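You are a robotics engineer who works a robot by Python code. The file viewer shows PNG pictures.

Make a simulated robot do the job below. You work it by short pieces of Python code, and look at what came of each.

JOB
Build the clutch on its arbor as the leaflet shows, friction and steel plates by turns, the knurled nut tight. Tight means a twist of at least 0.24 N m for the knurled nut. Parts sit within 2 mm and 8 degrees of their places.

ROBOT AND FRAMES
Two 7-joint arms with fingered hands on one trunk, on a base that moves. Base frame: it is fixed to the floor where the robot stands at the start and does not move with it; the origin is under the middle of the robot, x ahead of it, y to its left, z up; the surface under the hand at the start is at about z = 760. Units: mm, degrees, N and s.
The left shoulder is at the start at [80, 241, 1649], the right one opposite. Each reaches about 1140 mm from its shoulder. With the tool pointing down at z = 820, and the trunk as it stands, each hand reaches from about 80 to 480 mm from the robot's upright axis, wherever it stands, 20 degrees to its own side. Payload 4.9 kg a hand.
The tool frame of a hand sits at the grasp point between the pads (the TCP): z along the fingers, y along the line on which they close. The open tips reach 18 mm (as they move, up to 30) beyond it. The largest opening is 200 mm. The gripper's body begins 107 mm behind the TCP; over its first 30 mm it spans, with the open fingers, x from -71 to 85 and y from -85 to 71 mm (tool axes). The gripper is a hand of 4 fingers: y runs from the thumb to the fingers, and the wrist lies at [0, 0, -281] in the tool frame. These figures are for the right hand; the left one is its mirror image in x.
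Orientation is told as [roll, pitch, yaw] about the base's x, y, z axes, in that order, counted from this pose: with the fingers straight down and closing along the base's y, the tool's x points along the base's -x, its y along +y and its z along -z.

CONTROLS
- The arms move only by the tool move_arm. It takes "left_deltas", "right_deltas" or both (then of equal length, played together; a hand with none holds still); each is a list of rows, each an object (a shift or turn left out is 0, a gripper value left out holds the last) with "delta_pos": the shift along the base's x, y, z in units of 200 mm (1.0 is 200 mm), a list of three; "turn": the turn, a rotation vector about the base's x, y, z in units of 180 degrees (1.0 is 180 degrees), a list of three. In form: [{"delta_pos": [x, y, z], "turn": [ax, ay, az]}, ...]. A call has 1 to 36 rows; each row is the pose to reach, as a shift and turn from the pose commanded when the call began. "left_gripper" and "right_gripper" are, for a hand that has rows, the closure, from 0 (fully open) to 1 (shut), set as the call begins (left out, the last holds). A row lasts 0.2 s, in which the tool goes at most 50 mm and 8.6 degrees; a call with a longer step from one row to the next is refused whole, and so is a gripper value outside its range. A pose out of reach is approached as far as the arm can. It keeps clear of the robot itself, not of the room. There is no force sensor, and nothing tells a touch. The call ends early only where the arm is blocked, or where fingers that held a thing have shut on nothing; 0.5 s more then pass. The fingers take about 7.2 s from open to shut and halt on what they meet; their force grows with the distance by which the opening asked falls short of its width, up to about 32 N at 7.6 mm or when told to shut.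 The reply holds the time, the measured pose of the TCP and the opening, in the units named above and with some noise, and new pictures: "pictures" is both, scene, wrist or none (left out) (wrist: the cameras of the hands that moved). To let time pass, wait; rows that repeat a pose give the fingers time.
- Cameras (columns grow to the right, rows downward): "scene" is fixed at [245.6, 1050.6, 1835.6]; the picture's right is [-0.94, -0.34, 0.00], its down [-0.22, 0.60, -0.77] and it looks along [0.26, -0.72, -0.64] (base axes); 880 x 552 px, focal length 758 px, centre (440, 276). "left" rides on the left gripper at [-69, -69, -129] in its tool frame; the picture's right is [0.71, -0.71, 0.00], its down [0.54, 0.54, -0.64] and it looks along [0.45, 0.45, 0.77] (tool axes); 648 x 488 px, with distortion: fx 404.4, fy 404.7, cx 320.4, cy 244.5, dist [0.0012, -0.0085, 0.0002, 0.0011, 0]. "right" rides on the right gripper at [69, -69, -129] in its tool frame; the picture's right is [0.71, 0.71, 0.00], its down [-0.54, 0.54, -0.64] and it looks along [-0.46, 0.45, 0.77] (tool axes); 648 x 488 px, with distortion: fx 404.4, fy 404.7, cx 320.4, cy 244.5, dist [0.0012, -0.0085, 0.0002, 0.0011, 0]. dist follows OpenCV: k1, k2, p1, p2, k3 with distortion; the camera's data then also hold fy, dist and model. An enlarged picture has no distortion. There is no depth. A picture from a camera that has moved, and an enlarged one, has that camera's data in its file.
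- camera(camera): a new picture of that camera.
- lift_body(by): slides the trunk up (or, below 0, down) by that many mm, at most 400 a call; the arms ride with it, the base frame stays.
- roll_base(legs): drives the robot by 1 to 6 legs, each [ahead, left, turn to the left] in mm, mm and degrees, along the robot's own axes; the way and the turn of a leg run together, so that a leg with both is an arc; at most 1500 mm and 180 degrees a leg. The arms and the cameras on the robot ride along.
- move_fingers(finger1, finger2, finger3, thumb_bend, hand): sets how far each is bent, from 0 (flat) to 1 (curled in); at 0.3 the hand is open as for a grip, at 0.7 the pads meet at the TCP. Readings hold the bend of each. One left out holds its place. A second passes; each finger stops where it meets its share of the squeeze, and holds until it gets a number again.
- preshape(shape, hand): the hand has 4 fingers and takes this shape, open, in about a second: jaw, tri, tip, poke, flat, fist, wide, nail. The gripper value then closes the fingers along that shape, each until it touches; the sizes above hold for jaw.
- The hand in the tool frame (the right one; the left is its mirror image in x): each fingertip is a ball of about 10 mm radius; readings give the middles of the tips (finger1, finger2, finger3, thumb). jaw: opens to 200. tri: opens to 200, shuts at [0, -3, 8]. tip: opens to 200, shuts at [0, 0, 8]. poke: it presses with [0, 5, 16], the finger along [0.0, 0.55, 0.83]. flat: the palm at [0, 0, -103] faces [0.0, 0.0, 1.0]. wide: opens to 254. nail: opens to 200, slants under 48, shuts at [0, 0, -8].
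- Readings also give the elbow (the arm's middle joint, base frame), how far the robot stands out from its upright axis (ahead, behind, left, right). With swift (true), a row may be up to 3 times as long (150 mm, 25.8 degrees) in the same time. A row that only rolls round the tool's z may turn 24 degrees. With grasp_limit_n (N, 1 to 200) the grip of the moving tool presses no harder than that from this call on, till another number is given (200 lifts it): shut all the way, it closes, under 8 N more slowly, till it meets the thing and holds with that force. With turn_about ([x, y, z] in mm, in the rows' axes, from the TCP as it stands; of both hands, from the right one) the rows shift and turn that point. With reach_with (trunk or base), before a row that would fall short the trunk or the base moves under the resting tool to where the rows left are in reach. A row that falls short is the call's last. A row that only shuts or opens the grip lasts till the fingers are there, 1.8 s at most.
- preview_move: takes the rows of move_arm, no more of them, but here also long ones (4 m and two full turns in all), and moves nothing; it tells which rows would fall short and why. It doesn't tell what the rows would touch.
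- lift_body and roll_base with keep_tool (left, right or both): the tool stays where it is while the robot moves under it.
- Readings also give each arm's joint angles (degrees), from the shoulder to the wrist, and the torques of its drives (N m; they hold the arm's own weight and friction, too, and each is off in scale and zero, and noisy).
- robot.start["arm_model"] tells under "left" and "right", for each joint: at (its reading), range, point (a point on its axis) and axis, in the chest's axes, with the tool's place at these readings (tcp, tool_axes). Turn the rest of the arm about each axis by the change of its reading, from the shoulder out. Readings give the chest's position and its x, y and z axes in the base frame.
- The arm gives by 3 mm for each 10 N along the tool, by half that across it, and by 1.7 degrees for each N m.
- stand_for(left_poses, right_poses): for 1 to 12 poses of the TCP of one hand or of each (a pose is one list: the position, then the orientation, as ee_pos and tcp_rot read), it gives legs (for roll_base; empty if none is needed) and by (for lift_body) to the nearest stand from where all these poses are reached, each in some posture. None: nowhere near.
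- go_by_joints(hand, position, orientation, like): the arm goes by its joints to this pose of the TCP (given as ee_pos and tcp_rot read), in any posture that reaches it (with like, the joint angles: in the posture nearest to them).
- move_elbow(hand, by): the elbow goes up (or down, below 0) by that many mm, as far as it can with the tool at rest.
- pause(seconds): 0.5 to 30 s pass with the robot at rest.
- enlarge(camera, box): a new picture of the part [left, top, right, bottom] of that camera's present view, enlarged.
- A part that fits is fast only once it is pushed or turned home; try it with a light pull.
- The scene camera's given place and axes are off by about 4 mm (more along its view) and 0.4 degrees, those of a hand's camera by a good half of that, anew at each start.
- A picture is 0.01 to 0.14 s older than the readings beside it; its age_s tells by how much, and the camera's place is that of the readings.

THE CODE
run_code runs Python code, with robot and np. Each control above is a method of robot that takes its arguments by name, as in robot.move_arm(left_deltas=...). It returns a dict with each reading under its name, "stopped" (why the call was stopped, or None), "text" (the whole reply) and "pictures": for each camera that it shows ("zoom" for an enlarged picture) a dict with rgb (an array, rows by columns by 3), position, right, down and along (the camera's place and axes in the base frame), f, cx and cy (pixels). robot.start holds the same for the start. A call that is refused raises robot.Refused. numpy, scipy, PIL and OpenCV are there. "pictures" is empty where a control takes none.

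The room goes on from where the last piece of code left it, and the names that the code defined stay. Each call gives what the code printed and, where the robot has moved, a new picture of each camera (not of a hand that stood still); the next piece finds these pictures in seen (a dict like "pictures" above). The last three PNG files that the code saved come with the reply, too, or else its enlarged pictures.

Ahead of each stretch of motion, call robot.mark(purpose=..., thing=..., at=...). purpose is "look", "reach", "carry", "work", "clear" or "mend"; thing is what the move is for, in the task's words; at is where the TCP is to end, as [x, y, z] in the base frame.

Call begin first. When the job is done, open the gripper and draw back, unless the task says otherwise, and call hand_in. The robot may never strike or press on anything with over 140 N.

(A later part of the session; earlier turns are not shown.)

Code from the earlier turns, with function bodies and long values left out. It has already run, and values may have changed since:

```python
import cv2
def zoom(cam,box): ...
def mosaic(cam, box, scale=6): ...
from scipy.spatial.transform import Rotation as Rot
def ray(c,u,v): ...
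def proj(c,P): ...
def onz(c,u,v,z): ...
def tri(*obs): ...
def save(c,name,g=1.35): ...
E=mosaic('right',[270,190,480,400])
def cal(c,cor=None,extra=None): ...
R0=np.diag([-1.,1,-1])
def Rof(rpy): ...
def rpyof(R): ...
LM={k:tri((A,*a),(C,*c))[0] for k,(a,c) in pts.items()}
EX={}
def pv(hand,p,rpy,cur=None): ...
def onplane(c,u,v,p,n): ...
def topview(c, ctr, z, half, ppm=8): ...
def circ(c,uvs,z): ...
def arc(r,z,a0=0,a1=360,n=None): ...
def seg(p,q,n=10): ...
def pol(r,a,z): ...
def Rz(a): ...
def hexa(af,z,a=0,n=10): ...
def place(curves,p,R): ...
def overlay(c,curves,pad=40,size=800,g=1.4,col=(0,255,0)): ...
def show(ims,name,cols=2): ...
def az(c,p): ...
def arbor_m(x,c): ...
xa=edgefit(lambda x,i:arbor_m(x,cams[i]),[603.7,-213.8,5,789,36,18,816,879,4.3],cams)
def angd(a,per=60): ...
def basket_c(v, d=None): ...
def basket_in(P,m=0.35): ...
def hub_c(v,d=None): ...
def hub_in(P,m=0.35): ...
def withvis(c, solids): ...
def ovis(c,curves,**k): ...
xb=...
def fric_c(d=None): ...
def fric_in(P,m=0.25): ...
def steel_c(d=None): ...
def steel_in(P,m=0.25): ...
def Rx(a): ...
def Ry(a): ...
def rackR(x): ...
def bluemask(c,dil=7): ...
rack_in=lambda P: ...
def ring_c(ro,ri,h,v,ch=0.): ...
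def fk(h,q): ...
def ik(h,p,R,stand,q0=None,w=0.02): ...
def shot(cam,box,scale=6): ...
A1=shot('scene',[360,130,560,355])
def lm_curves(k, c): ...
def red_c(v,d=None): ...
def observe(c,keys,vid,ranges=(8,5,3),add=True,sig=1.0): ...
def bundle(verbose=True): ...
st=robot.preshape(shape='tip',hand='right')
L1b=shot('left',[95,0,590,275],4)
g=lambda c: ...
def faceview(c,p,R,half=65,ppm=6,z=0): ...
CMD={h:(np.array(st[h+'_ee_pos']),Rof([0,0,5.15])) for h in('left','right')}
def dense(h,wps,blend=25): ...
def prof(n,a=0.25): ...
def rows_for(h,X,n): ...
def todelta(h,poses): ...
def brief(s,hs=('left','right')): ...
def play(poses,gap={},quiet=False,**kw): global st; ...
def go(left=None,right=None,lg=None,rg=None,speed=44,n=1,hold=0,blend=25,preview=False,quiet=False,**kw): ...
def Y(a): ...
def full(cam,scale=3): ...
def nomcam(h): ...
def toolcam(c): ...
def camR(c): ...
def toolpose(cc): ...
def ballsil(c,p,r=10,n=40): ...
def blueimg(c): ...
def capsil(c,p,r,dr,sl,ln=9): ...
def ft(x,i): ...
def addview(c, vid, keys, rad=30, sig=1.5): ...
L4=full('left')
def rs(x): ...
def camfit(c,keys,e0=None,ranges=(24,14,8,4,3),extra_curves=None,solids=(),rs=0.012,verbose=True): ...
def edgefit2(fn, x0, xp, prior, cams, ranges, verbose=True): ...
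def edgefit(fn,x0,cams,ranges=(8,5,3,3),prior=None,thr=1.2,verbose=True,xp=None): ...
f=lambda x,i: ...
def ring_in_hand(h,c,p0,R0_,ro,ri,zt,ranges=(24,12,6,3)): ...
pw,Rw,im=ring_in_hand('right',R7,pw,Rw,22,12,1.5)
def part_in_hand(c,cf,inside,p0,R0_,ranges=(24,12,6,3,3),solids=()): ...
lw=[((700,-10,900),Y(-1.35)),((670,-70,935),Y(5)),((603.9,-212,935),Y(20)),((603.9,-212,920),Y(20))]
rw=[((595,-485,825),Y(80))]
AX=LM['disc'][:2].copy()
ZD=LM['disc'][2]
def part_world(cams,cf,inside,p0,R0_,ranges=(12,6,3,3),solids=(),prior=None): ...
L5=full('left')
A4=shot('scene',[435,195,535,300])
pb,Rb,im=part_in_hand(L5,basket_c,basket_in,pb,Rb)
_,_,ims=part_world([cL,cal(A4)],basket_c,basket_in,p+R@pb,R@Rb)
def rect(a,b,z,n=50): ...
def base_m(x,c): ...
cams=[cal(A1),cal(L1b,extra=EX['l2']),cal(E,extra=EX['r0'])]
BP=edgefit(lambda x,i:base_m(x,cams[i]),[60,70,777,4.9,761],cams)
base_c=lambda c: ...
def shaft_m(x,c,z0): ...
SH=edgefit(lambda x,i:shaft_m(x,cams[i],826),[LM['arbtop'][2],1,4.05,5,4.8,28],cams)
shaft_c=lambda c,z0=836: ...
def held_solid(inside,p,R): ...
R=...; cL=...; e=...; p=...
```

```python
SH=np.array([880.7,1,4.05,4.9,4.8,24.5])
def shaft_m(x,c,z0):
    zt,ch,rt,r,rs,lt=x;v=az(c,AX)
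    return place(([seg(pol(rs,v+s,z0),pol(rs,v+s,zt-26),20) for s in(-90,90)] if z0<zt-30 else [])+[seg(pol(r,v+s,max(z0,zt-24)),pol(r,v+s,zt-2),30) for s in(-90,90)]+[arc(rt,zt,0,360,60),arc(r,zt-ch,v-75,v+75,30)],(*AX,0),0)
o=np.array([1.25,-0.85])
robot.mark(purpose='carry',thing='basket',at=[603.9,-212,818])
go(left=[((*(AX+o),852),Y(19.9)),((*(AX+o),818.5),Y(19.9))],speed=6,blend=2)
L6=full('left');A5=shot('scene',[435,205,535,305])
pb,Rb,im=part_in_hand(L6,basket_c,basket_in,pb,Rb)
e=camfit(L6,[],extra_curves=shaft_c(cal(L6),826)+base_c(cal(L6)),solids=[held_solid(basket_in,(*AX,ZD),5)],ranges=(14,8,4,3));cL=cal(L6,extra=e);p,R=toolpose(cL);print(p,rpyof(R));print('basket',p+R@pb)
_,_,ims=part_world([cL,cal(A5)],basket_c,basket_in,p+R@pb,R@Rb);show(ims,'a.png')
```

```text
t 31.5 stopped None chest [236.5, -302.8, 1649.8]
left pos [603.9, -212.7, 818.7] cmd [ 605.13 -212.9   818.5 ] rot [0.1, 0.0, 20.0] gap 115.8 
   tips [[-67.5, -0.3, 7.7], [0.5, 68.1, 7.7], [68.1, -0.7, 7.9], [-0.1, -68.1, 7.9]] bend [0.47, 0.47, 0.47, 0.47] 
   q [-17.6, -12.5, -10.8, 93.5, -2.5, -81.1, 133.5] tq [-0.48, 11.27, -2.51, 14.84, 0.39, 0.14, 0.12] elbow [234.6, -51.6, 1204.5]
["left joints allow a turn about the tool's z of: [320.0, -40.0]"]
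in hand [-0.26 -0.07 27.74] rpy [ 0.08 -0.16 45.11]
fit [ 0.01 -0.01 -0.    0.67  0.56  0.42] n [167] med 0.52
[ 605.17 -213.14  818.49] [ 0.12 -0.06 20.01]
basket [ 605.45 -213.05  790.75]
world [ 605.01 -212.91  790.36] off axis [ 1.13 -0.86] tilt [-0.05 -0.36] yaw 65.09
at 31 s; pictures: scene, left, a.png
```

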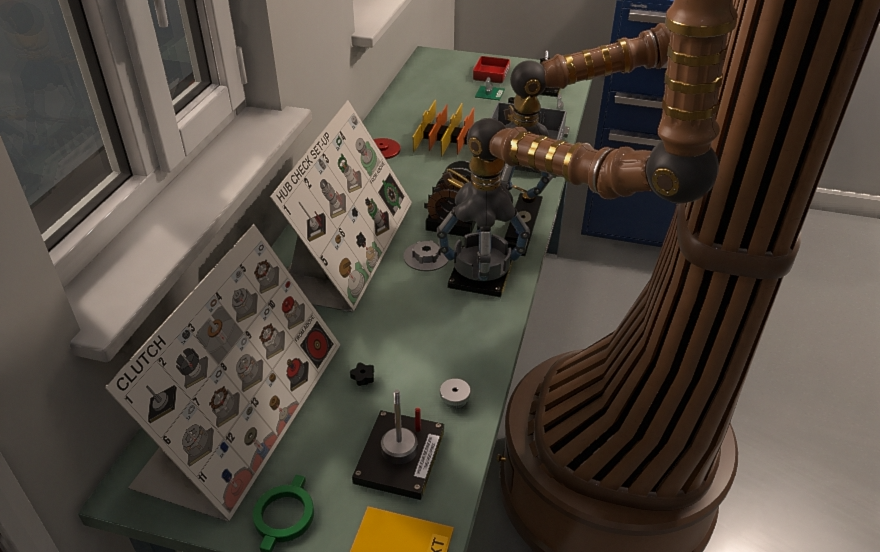

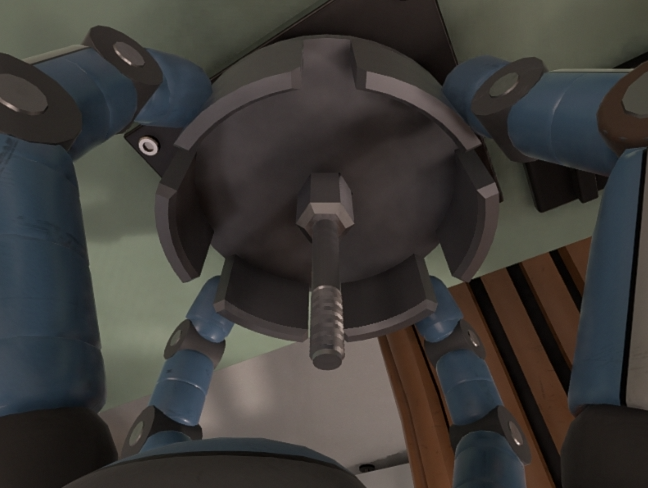

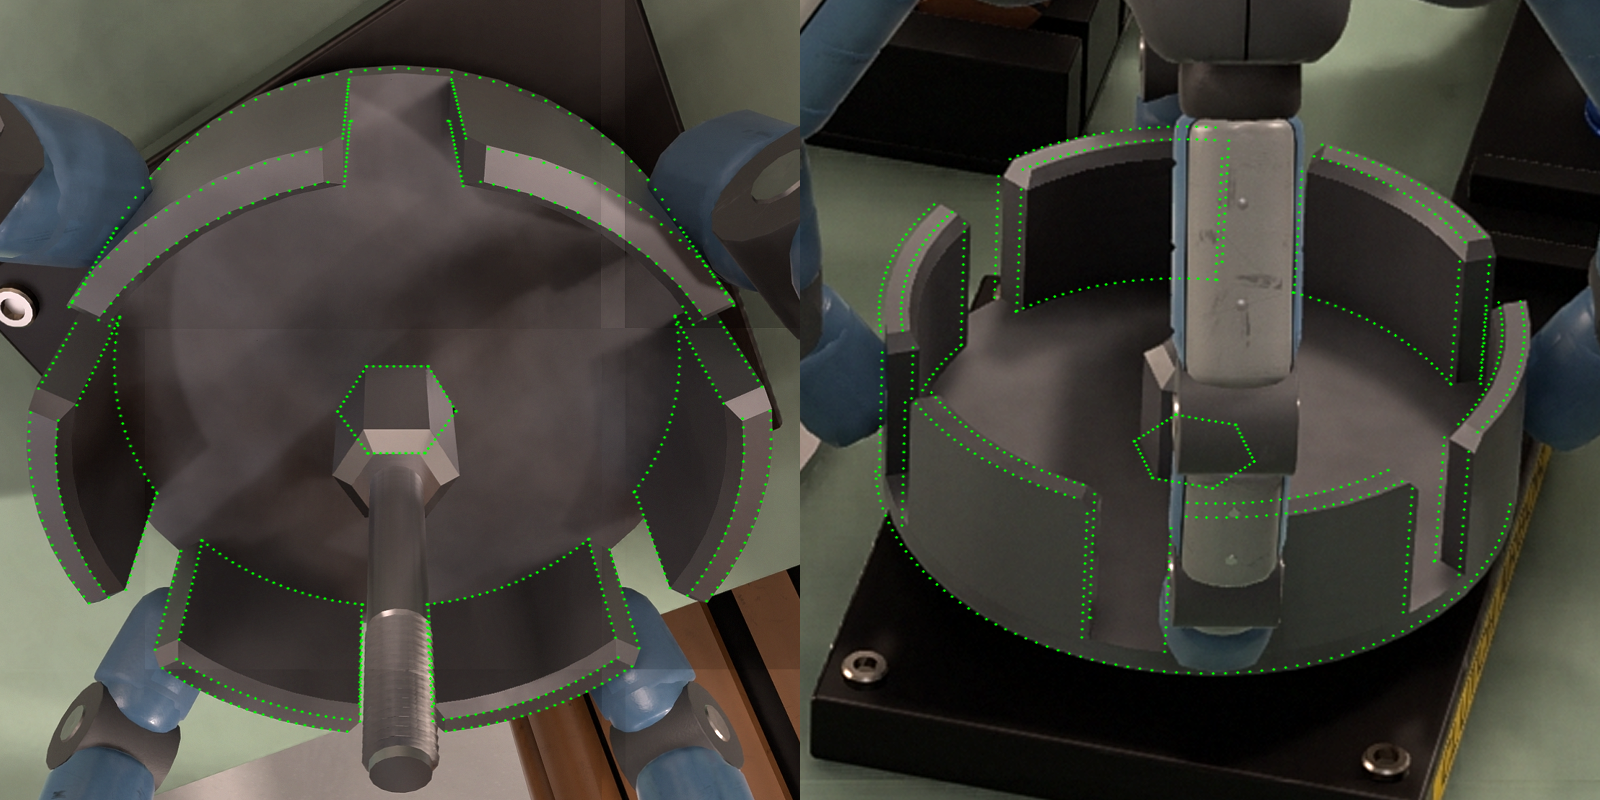

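```python
robot.mark(purpose='clear',thing='basket',at=[690,70,935])
go(left=[((*(AX+o),816.8),Y(19.9))],lg=138,n=4,quiet=True)
robot.mark(purpose='carry',thing='thrust washer',at=[*AX,915])
tw=AX-(Y(35)@pw)[:2]
lw=[((*(AX+o),915),Y(19.9)),((640,-100,935),Y(10)),((690,70,935),Y(-2))]
rw=[((595,-470,925),Y(60))]
go(left=lw,right=rw,quiet=True)
go(left=[CMD['left']],right=[((*tw,925),Y(35)),((*tw,914),Y(35))],lg=80,speed=30,blend=10,hold=1)
R7=full('right');pw,Rw,im=ring_in_hand('right',R7,pw,Rw,22,12,1.5)
A6=shot('scene',[435,205,535,305])
pB,RB,ims=part_world([cal(A6)],basket_c,basket_in,[*AX,ZD],Rz(5),prior=[5,.05,5,.02,.02,5])
show([im,cv2.resize(ims[0],(700,700))],'a.png')
```

```text
t 39.5 stopped None chest [237.0, -302.2, 1649.7]
left pos [689.7, 70.5, 932.3] cmd [690.  70. 935.] rot [-0.1, 0.1, -2.0] gap 81.0 
   tips [[-49.4, 0.4, 7.9], [-0.1, 49.5, 7.9], [48.9, 0.8, 8.3], [-0.6, -49.7, 7.8]] bend [0.54, 0.54, 0.54, 0.54] 
   q [-7.4, -5.7, 18.1, 103.2, 1.7, -97.7, 72.5] tq [-1.11, 14.3, -0.65, 11.26, 0.17, 0.23, 0.22] elbow [288.3, -42.8, 1198.6]
right pos [606.1, -212.6, 913.4] cmd [ 604.62 -213.56  914.  ] rot [0.2, -0.1, 35.1] gap 38.4 
   tips [[122.4, 0.0, 2.8], [0.5, 29.8, 8.0], [-120.4, 0.1, 3.1], [0.6, -27.5, 7.9]] bend [0.22, 0.62, 0.22, 0.63] 
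   q [-39.9, -4.8, -4.7, 99.8, -0.3, -94.8, -75.4] tq [0.29, 14.27, -0.71, 12.8, -0.22, 0.09, -0.06] elbow [336.3, -533.0, 1201.0]
["left joints allow a turn about the tool's z of: [250.0, -100.0]", "right joints allow a turn about the tool's z of: [250.0, -90.0]"]
in hand [0.11 1.78 7.63] normal [ 0.68  0.03 -0.73]
world [ 603.52 -212.08  790.96] off axis [-0.36 -0.03] tilt [ 0.03 -0.04] yaw 5.09
at 39 s; pictures: scene, right, left, a.png
```

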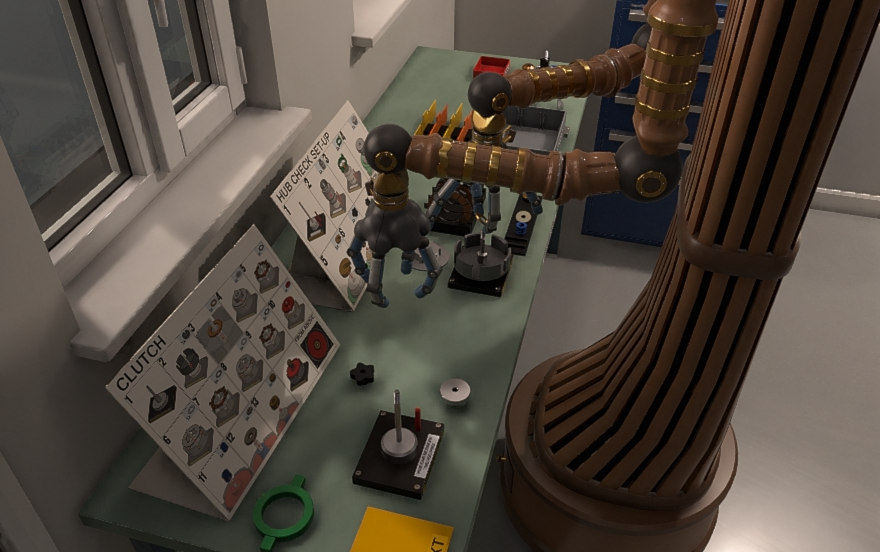

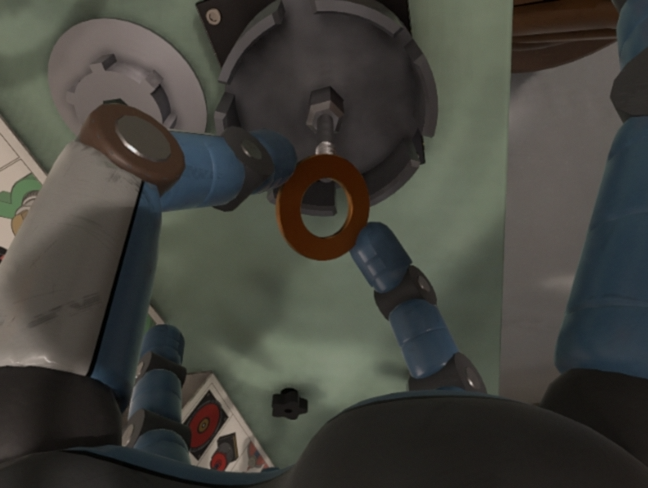

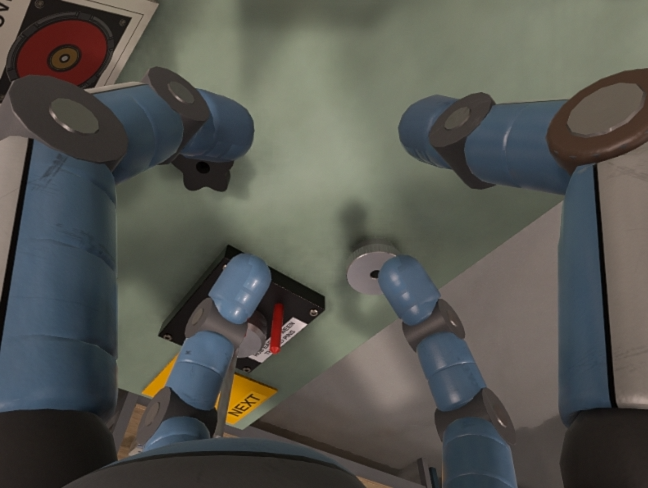

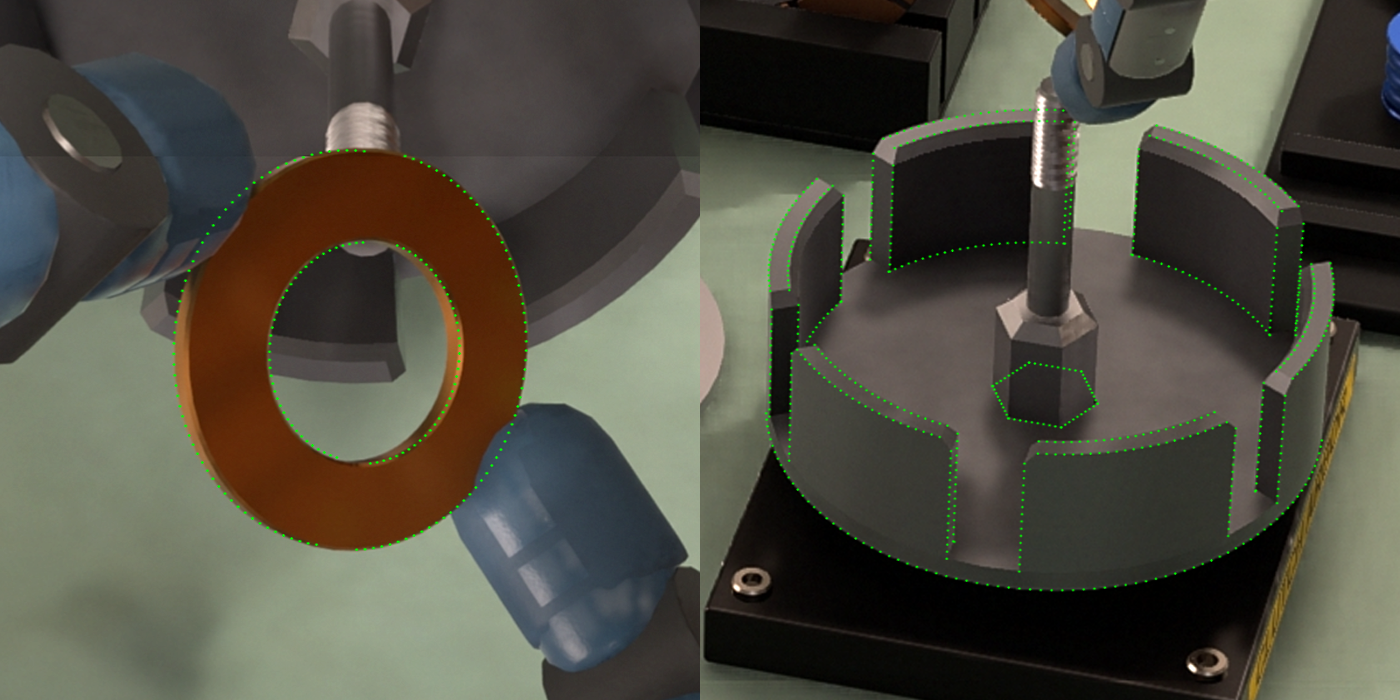

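```python
LM['bask']=np.array([AX[0]-.25,AX[1]-.2,ZD+4.95]);xb[3]=5.1
def locate(c,keys,z0=826,solids=(),extra=[],ranges=(20,12,8,4,3),e0=None):
    c0=cal(c);e=camfit(c,keys,e0=e0,extra_curves=shaft_c(c0,z0)+base_c(c0)+list(extra),solids=solids,ranges=ranges)
    cc=cal(c,extra=e);p,R=toolpose(cc);print(c['name'],'at',p,rpyof(R),'err',p-CMD[c['name']][0]);return cc,p,R
ring_in=lambda P,m=0:(np.hypot(P[...,0],P[...,1])<23)&(np.hypot(P[...,0],P[...,1])>11)&(np.abs(P[...,2])<2.5)
p,R=CMD['right']
cR,p,R=locate(R7,['bask','hub','s1'],solids=[(ring_in,p+R@pw,R@Rw)]);err=p-CMD['right'][0];print('washer',p+R@pw-[*AX,0])
Rt=Rot.from_rotvec(np.radians(15)*pol(1,125,0)).as_matrix()@Y(35);print('normal',Rt@Rw[:,2])
err[2]=0
go(right=[(np.r_[AX,893]-Rt@pw-err,Rt),(np.r_[AX,832]-Rt@pw-err,Rt)],speed=22,blend=6,hold=1)
R7=full('right');pw,Rw,im=ring_in_hand('right',R7,pw,Rw,22,12,1.5)
p,R=CMD['right']
cR,p,R=locate(R7,['bask','hub','s1','s2','s3','s4'],z0=845,solids=[(ring_in,p+R@pw,R@Rw)]);print('washer',p+R@pw-[*AX,0],R@Rw[:,2])
show([im,overlay(cR,shaft_c(cR)+place(lm_curves('bask',cR)[0],LM['bask'],0),size=700)],'a.png')
```

```text
fit [ 0.    0.   -0.   -0.83 -0.44 -1.13] n [967] med 0.45
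right at [ 606.15 -212.84  913.59] [ 0.06 -0.04 35.08] err [ 1.53  0.72 -0.41]
washer [  1.16   0.62 905.96]
normal [-0.4  -0.24  0.88]
t 41.8 stopped None chest [237.4, -302.0, 1649.7]
right pos [605.4, -212.4, 839.4] cmd [ 605.08 -213.04  839.35] rot [-0.1, 15.1, 35.1] gap 38.4 
   tips [[122.4, 0.0, 2.8], [0.5, 29.8, 8.0], [-120.4, 0.1, 3.1], [0.6, -27.5, 7.9]] bend [0.22, 0.62, 0.22, 0.63] 
   q [-38.9, 5.6, -4.7, 76.7, 3.8, -96.9, -76.6] tq [0.42, 19.27, -0.24, 11.97, -0.13, -0.37, 0.04] elbow [394.2, -474.7, 1208.9]
["right joints allow a turn about the tool's z of: [250.0, -90.0]"]
in hand [-0.01  1.77  7.84] normal [ 0.65  0.04 -0.76]
fit [-0.03  0.02 -0.06 -0.17 -0.53  0.72] n [1021] med 0.61
right at [ 604.33 -213.27  840.08] [-0.13 15.1  35.09] err [-0.75 -0.23  0.73]
washer [ -2.22  -0.96 832.51] [-0.38 -0.21  0.9 ]
at 42 s; pictures: scene, right, a.png
```

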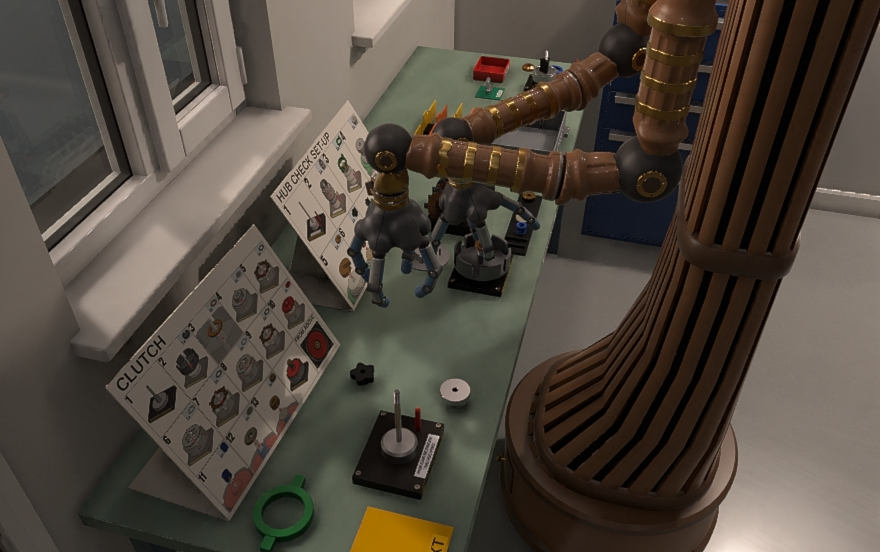

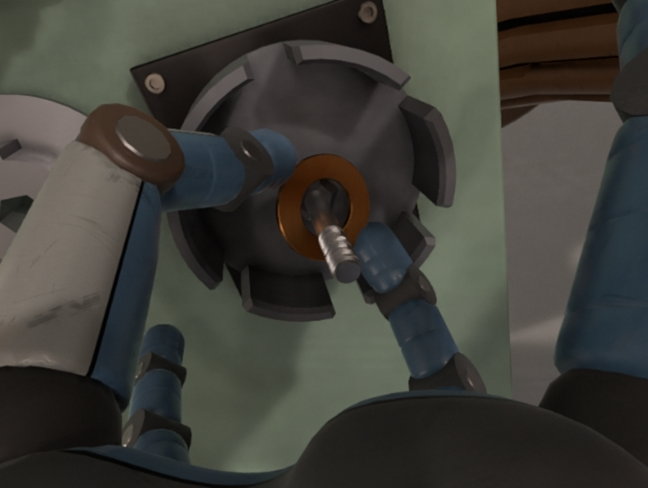

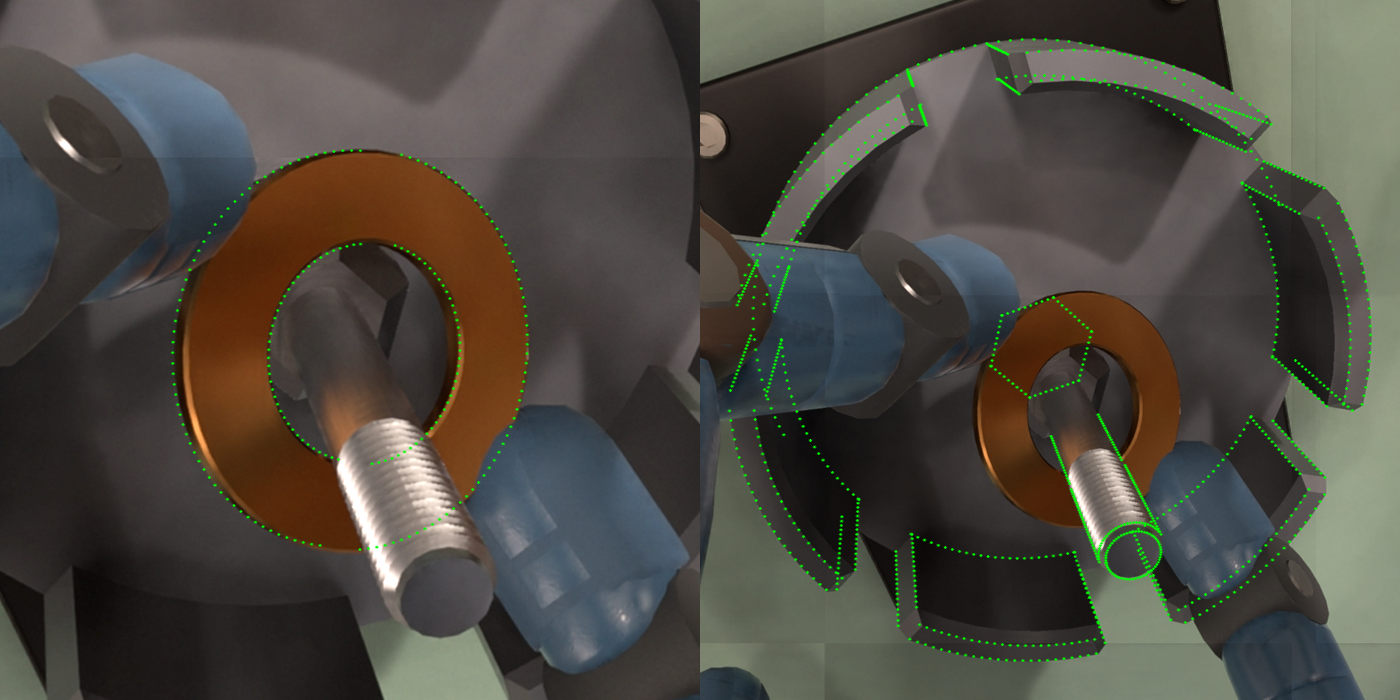

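```python
p0=CMD['right'][0]
go(right=[(p0+[1.9,.85,-5],Rt),(p0+[1.9,.85,-18],Rt)],speed=5,blend=2,quiet=True)
R7=full('right');pw,Rw,im=ring_in_hand('right',R7,pw,Rw,22,12,1.5,ranges=(30,20,12,6,3))
p,R=CMD['right']
cR,p,R=locate(R7,['bask','hub','s1','s2','s3','s4'],z0=835,solids=[(ring_in,p+R@pw,R@Rw)]);print('washer',p+R@pw-[*AX,0],R@Rw[:,2],st['right_finger_gap'])
show([im],'a.png',1)
```

```text
in hand [ 6.87 -3.59 -2.99] normal [ 0.47  0.35 -0.81]
fit [-0.01 -0.04  0.01 -0.25  0.48 -0.64] n [971] med 0.63
right at [ 606.31 -212.09  821.14] [-0.17 15.14 35.01] err [-0.66  0.1  -0.2 ]
washer [ -0.3   -6.33 825.83] [-0.41  0.15  0.9 ] 36.8
at 43 s; pictures: scene, right, a.png
```

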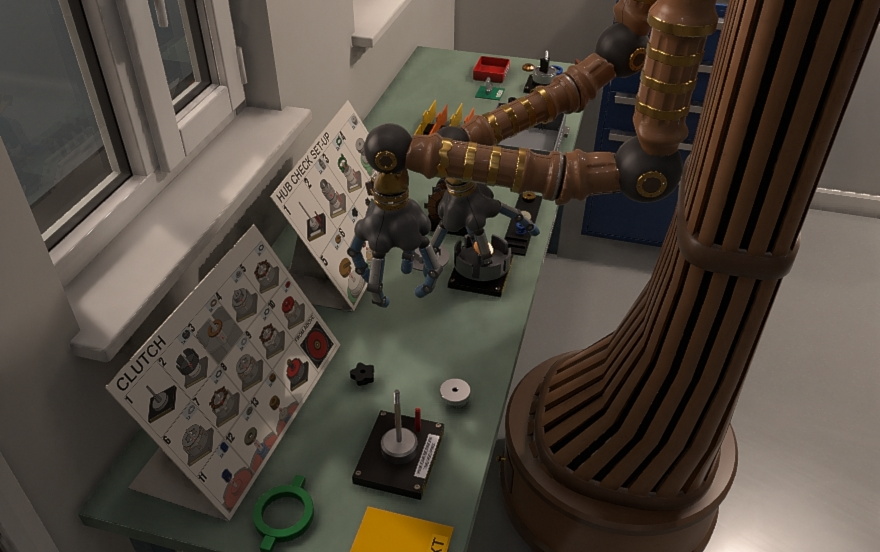

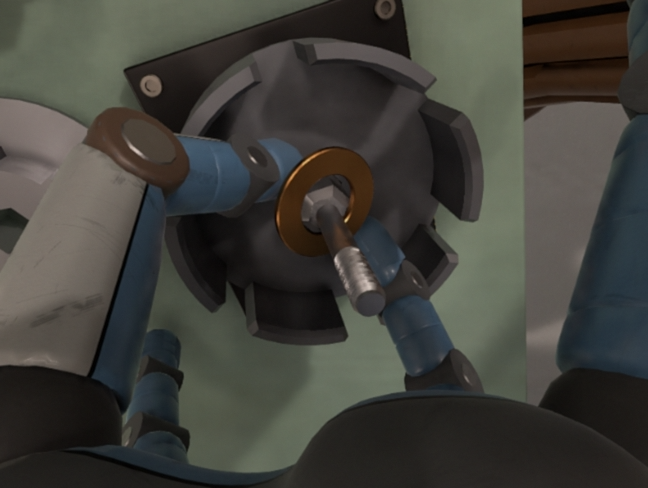

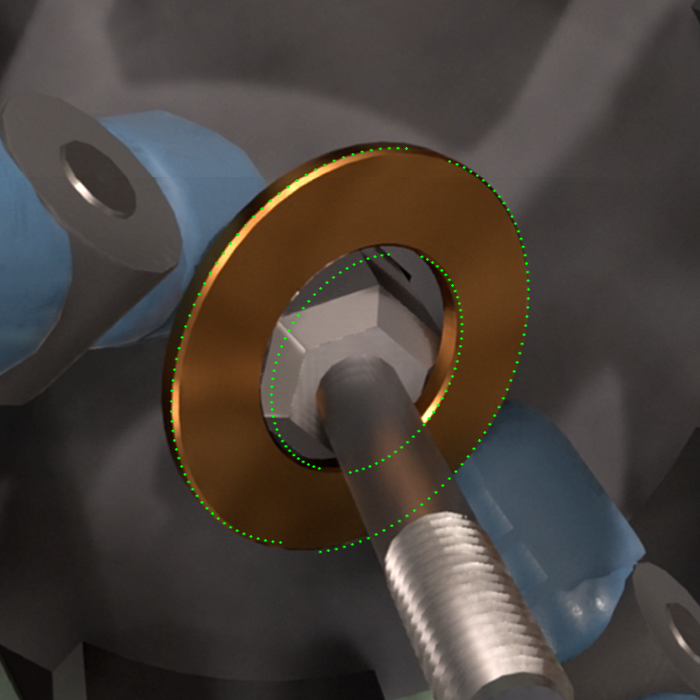

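```python
robot.mark(purpose='clear',thing='thrust washer',at=list(CMD['right'][0]))
go(right=[CMD['right']],rg=50,hold=1)
R7=shot('right',[200,80,460,340],4);A6=shot('scene',[450,225,520,290])
show([cv2.resize(np.clip(a['rgb']*1.7,0,255).astype(np.uint8),(800,800),interpolation=cv2.INTER_CUBIC) for a in(R7,A6)],'a.png')
```

```text
t 44.7 stopped None chest [238.5, -302.5, 1649.1]
right pos [608.3, -214.4, 822.3] cmd [ 606.98 -212.19  821.35] rot [0.0, 15.0, 35.0] gap 50.2 
   tips [[146.3, -0.5, -13.1], [0.6, 29.8, 5.5], [-146.8, 0.3, -13.9], [0.6, -34.3, 8.1]] bend [0.0, 0.62, 0.0, 0.6] 
   q [-38.7, 6.6, -4.7, 72.9, 3.9, -94.1, -76.9] tq [-2.66, 18.98, -1.83, 10.61, 1.31, 0.59, 0.04] elbow [399.1, -470.1, 1209.5]
["right joints allow a turn about the tool's z of: [250.0, -90.0]"]
at 45 s; pictures: scene, right, a.png
```

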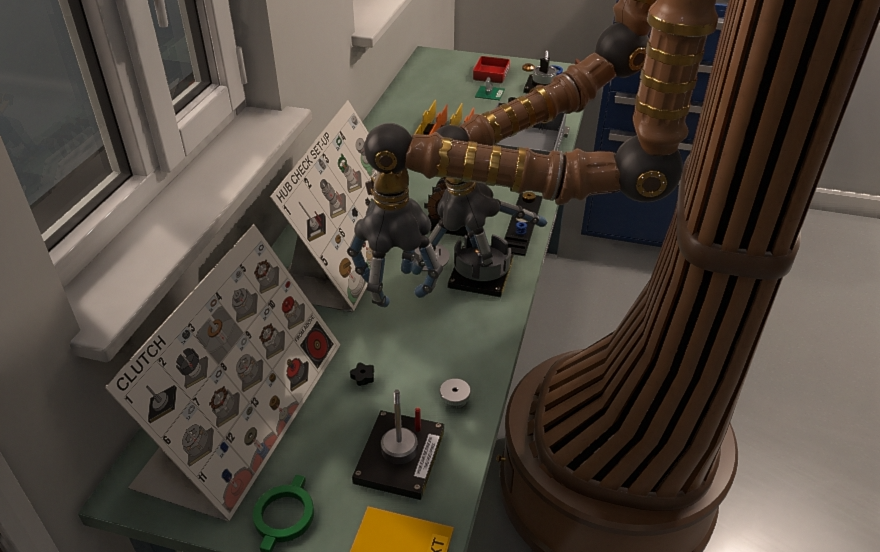

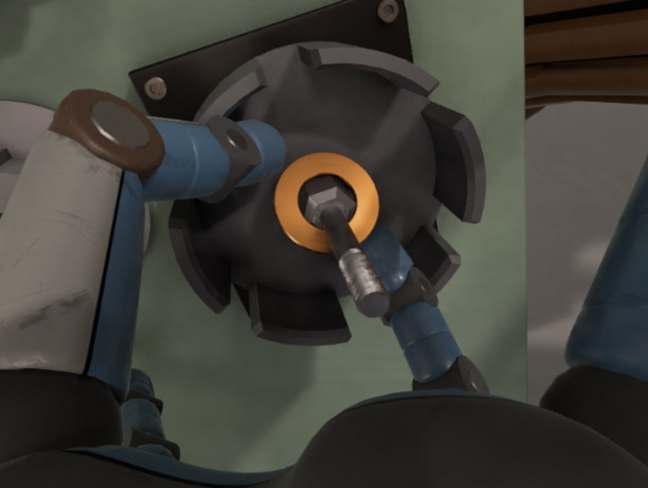

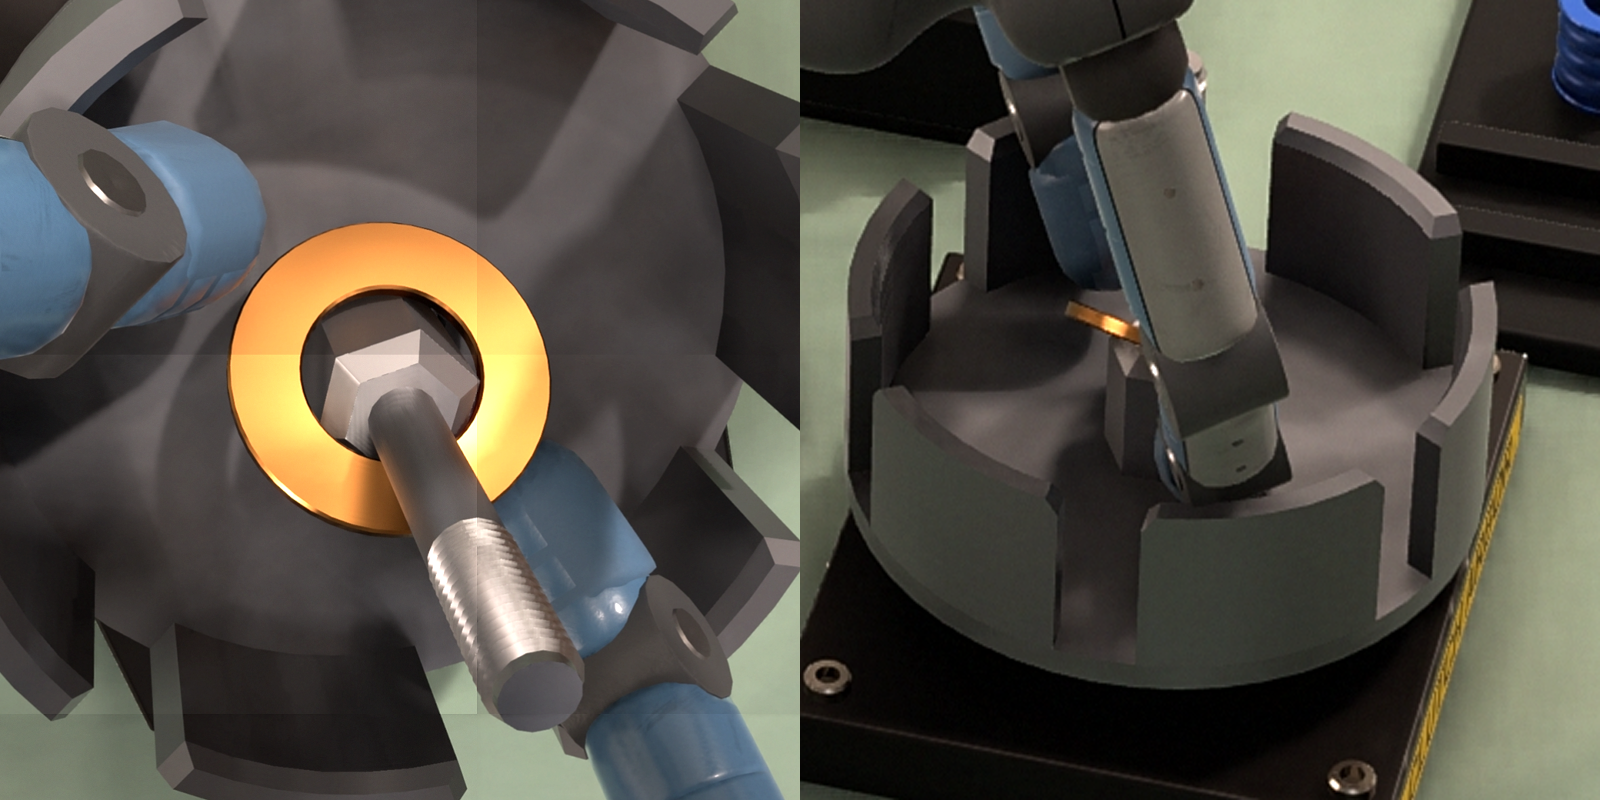

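```python
t=toolcam(R7)
print('R f2 knuckle',onplane(t,690*1.3,627*1.3,[12,0,0],np.array([1.,0,0])),'thumb',onplane(t,113*1.3,180*1.3,[12,0,0],np.array([1.,0,0])))
p0=CMD['right'][0]
go(right=[(p0+[0,0,14],Rt)],rg=58,speed=7,hold=1)
R7=shot('right',[200,80,460,340],4);A6=shot('scene',[450,225,520,290])
show([cv2.resize(np.clip(a['rgb']*1.7,0,255).astype(np.uint8),(800,800),interpolation=cv2.INTER_CUBIC) for a in(R7,A6)],'a.png')
```

```text
R f2 knuckle [ 12.    48.52 -12.22] thumb [ 12.   -48.15 -19.03]
t 46.6 stopped None chest [238.1, -301.0, 1648.6]
right pos [607.8, -212.8, 836.0] cmd [ 606.98 -212.19  835.35] rot [-0.1, 15.0, 35.1] gap 57.8 
   tips [[146.3, -0.5, -13.1], [-0.2, 38.6, 8.4], [-146.8, 0.3, -13.9], [-0.1, -37.7, 7.9]] bend [0.0, 0.59, 0.0, 0.58] 
   q [-38.5, 6.1, -4.8, 75.5, 3.8, -96.2, -76.8] tq [0.72, 19.69, -0.32, 11.69, -0.07, -0.45, -0.06] elbow [397.0, -468.8, 1208.2]
["right joints allow a turn about the tool's z of: [250.0, -90.0]"]
at 47 s; pictures: scene, right, a.png
```

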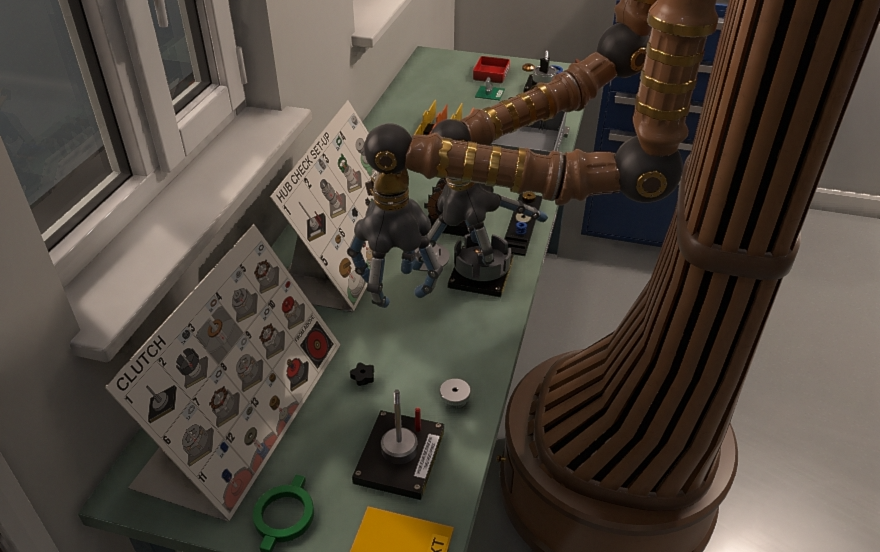

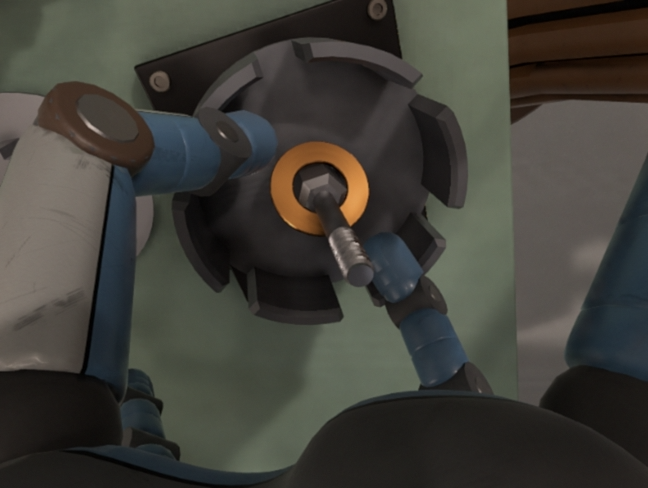

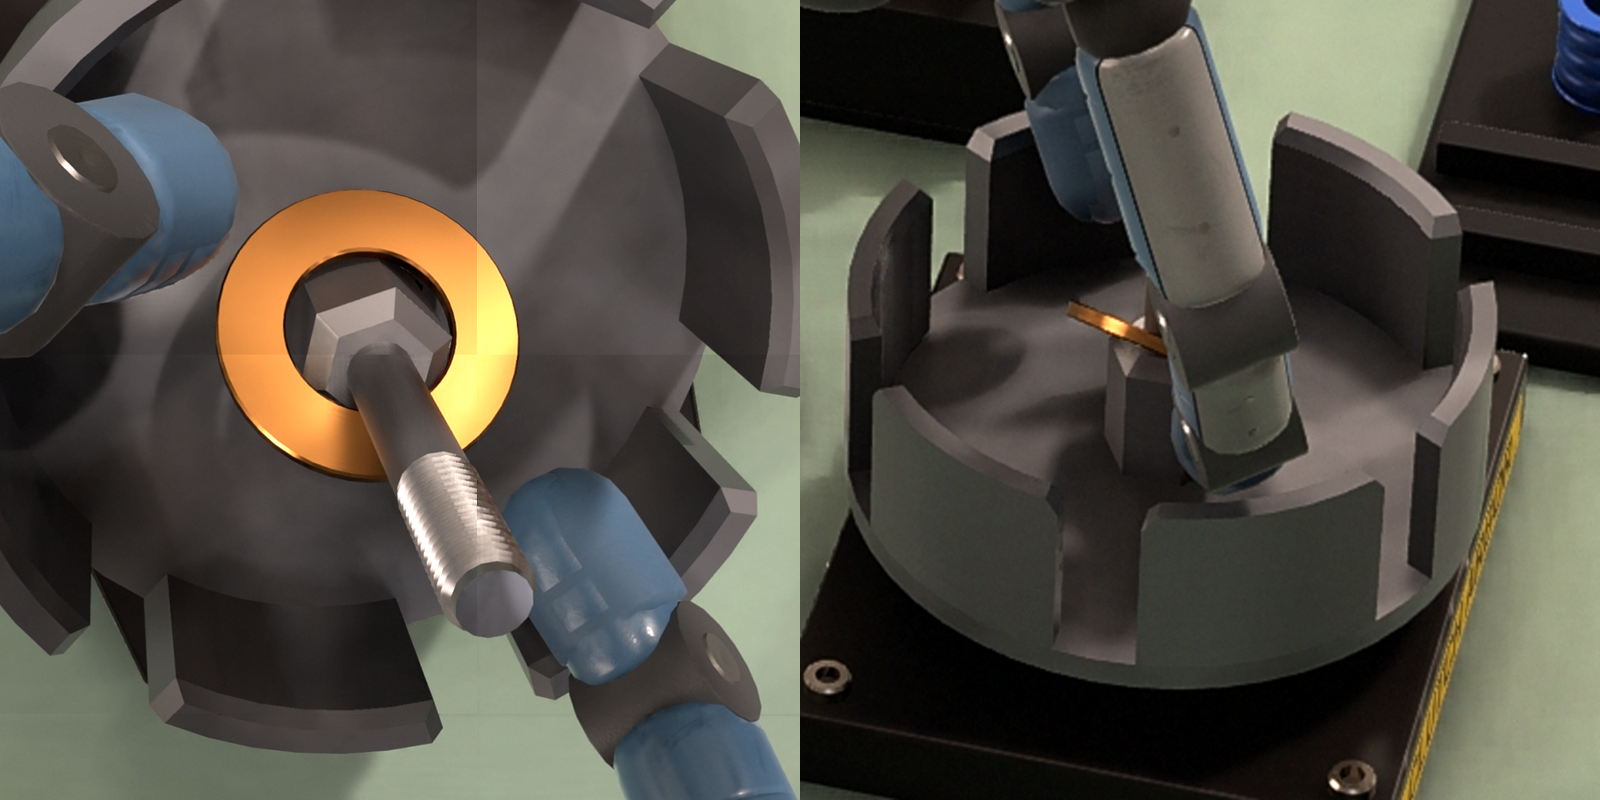

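```python
R8=full('right');cR,p,R=locate(R8,['bask','s1','s2','s3','s4'],z0=835,solids=[(ring_in,(*AX,818),Rx(-25))])
cams=[cR,cal(A6)]
f=lambda x,i:place([arc(r,1.5,0,360,90) for r in(21.8,12.2)] if i==0 else [arc(22,z,10,75,30) for z in(1.4,-1.4)],x[:3],Rx(x[3])@Ry(x[4]))
xw=edgefit(f,[*AX,818,-25,-22],cams,ranges=(24,12,6,3));RW=Rx(xw[3])@Ry(xw[4]);n=RW[:,2]
print(xw[:3]-[*AX,0],'tilt',np.degrees(np.arccos(n[2])),'high side az',np.degrees(np.arctan2(-n[1],-n[0])))
print('tips',np.array(st['right_fingertips'])@R.T+p-[*AX,0])
show([overlay(c,f(xw,i),size=600,pad=80,g=1.7) for i,c in enumerate(cams)],'a.png')
```

```text
fit [-0.01  0.01 -0.06 -0.68 -0.29 -0.76] n [862] med 0.66
right at [ 607.51 -212.76  835.58] [-0.16 15.07 35.09] err [ 0.53 -0.57  0.24]
fit [ 601.55 -211.2   813.23  -12.24  -27.49] n [95, 24] med 0.64
[ -2.34   0.85 813.23] tilt 29.896383310774876 high side az -22.168826296746747
tips [[-108.91  -80.34  886.27]
 [ -20.21   29.7   827.31]
 [ 122.36   83.15  810.83]
 [  23.73  -32.68  828.03]]
at 47 s; pictures: a.png
```

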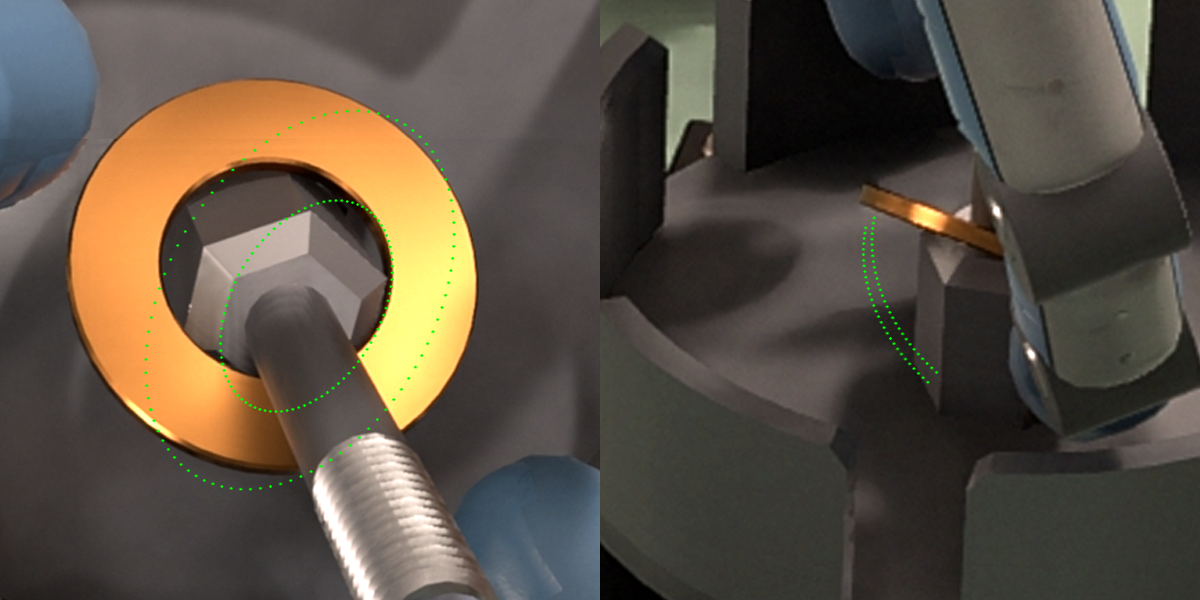

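```python
xw=edgefit(f,[*AX,818,36,-12],[cR],ranges=(30,24,12,6));xw=edgefit(f,xw,cams,ranges=(12,6,3));RW=Rx(xw[3])@Ry(xw[4]);n=RW[:,2]
print(xw[:3]-[*AX,0],'tilt',np.degrees(np.arccos(n[2])),'high side az',np.degrees(np.arctan2(-n[1],-n[0])))
show([overlay(c,f(xw,0),size=600,pad=80,g=1.7) for i,c in enumerate(cams)],'a.png')
```

```text
fit [ 603.79 -215.35  813.64   40.76   -7.49] n [169] med 0.58
fit [ 603.88 -215.6   814.32   41.14   -7.94] n [168, 56] med 0.31
[ -0.01  -3.55 814.32] tilt 41.76496499842955 high side az 78.02838695700862
at 47 s; pictures: a.png
```

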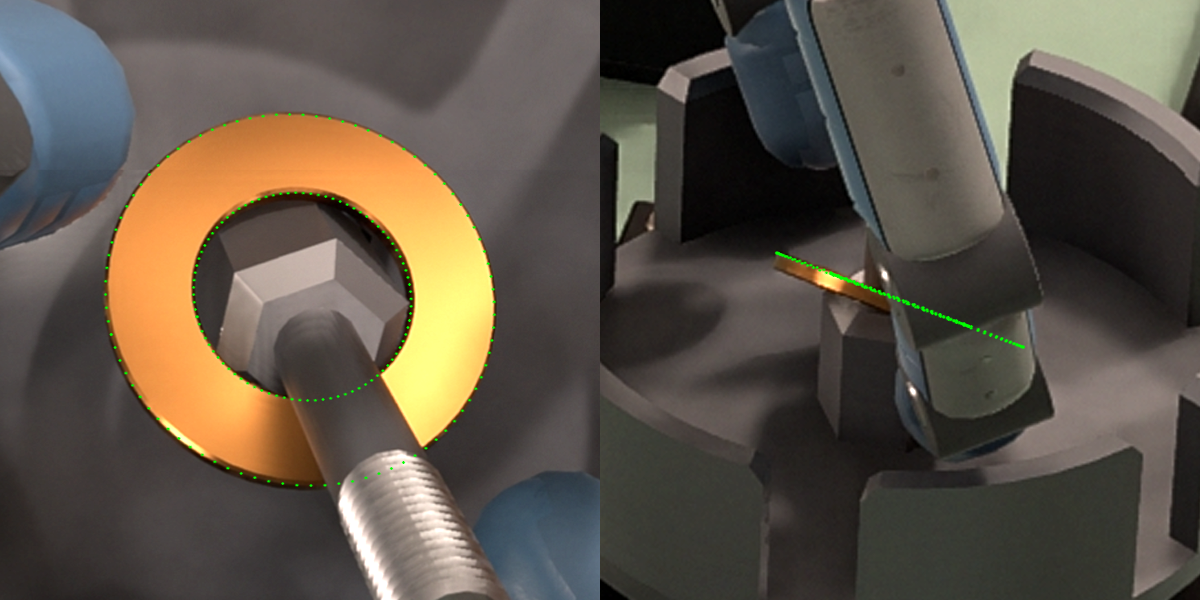

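```python
u=pol(1,78,0)
def at(r,z): return np.r_[AX,z+8]+r*u
robot.mark(purpose='mend',thing='thrust washer',at=[*AX,834])
go(right=[(at(0,842),Rof([0,8,20])),(at(-3,845),Y(-12))],rg=21,speed=40,blend=10,quiet=True)
R8=full('right');cR,p,R=locate(R8,['bask','s1','s2','s3','s4'],z0=835,solids=[(ring_in,xw[:3],RW)])
print('tips',(np.array(st['right_fingertips'])@R.T+p-[*AX,0])@Rz(78))
show([overlay(cR,f(xw,0),size=700,pad=150,g=1.7)],'a.png',1)
```

```text
fit [-0.01 -0.02 -0.04  0.04  0.05 -0.69] n [811] med 0.84
right at [ 603.12 -214.47  852.58] [  0.01   0.03 -11.95] err [-0.14  0.51 -0.42]
tips [[  -3.15  146.53  865.75]
 [  17.38   -0.14  844.68]
 [  -1.91 -137.46  858.51]
 [ -22.52    0.13  843.38]]
at 49 s; pictures: scene, right, a.png
```

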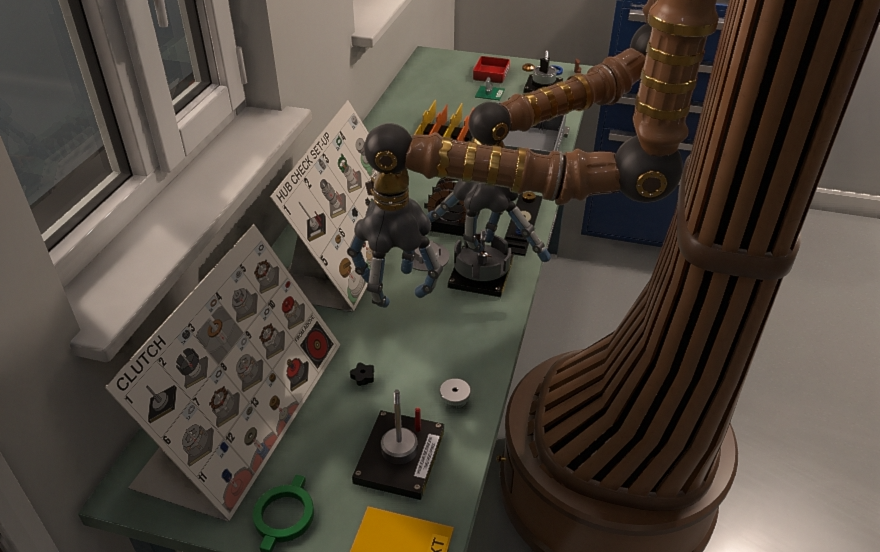

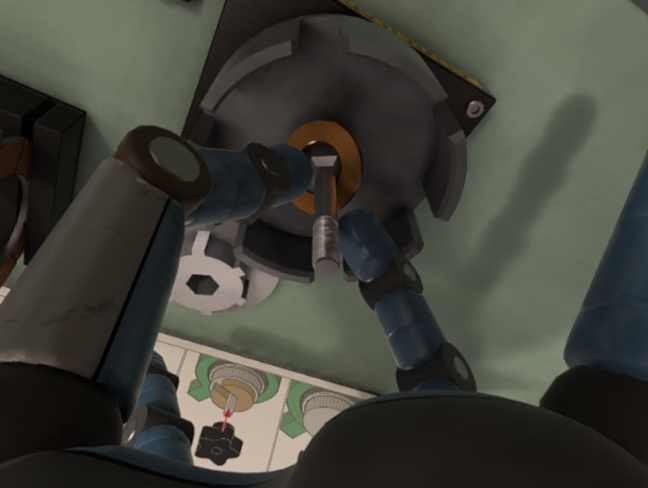

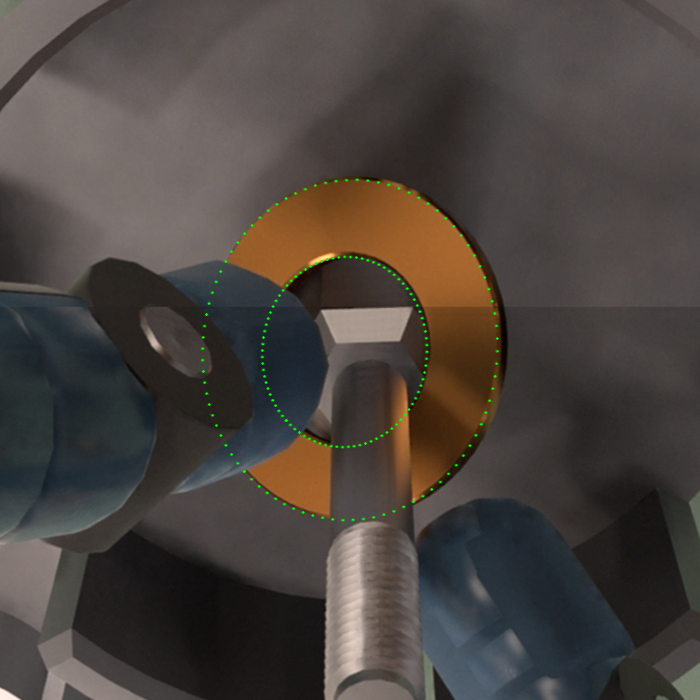

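```python
go(right=[(at(-4.5,839),Y(-12)),(at(-1,833),Y(-12)),(at(3,830),Y(-12))],speed=3,blend=1)
def peek(h='right',box=[200,80,460,340],g=1.7):
    a=shot(h,box,4);b=shot('scene',[447,220,517,290])
    show([cv2.resize(np.clip(c['rgb']*g,0,255).astype(np.uint8),(800,800),interpolation=cv2.INTER_CUBIC) for c in(a,b)],'a.png');return a,b
_=peek()
```

```text
t 50.8 stopped None chest [237.4, -301.8, 1649.9]
right pos [605.2, -210.6, 837.8] cmd [ 604.51 -209.12  838.  ] rot [0.1, 0.0, -12.1] gap 20.1 
   tips [[146.3, -0.5, -13.1], [-0.4, 19.9, 7.9], [-144.7, 0.1, -11.1], [-0.1, -20.0, 9.2]] bend [0.0, 0.66, 0.0, 0.66] 
   q [-38.6, -3.5, -6.4, 87.9, -0.5, -84.4, -27.8] tq [0.83, 14.26, 0.04, 11.5, -0.19, 0.03, -0.04] elbow [341.5, -521.7, 1199.8]
["right joints allow a turn about the tool's z of: [200.0, -140.0]"]
at 51 s; pictures: scene, right, a.png
```

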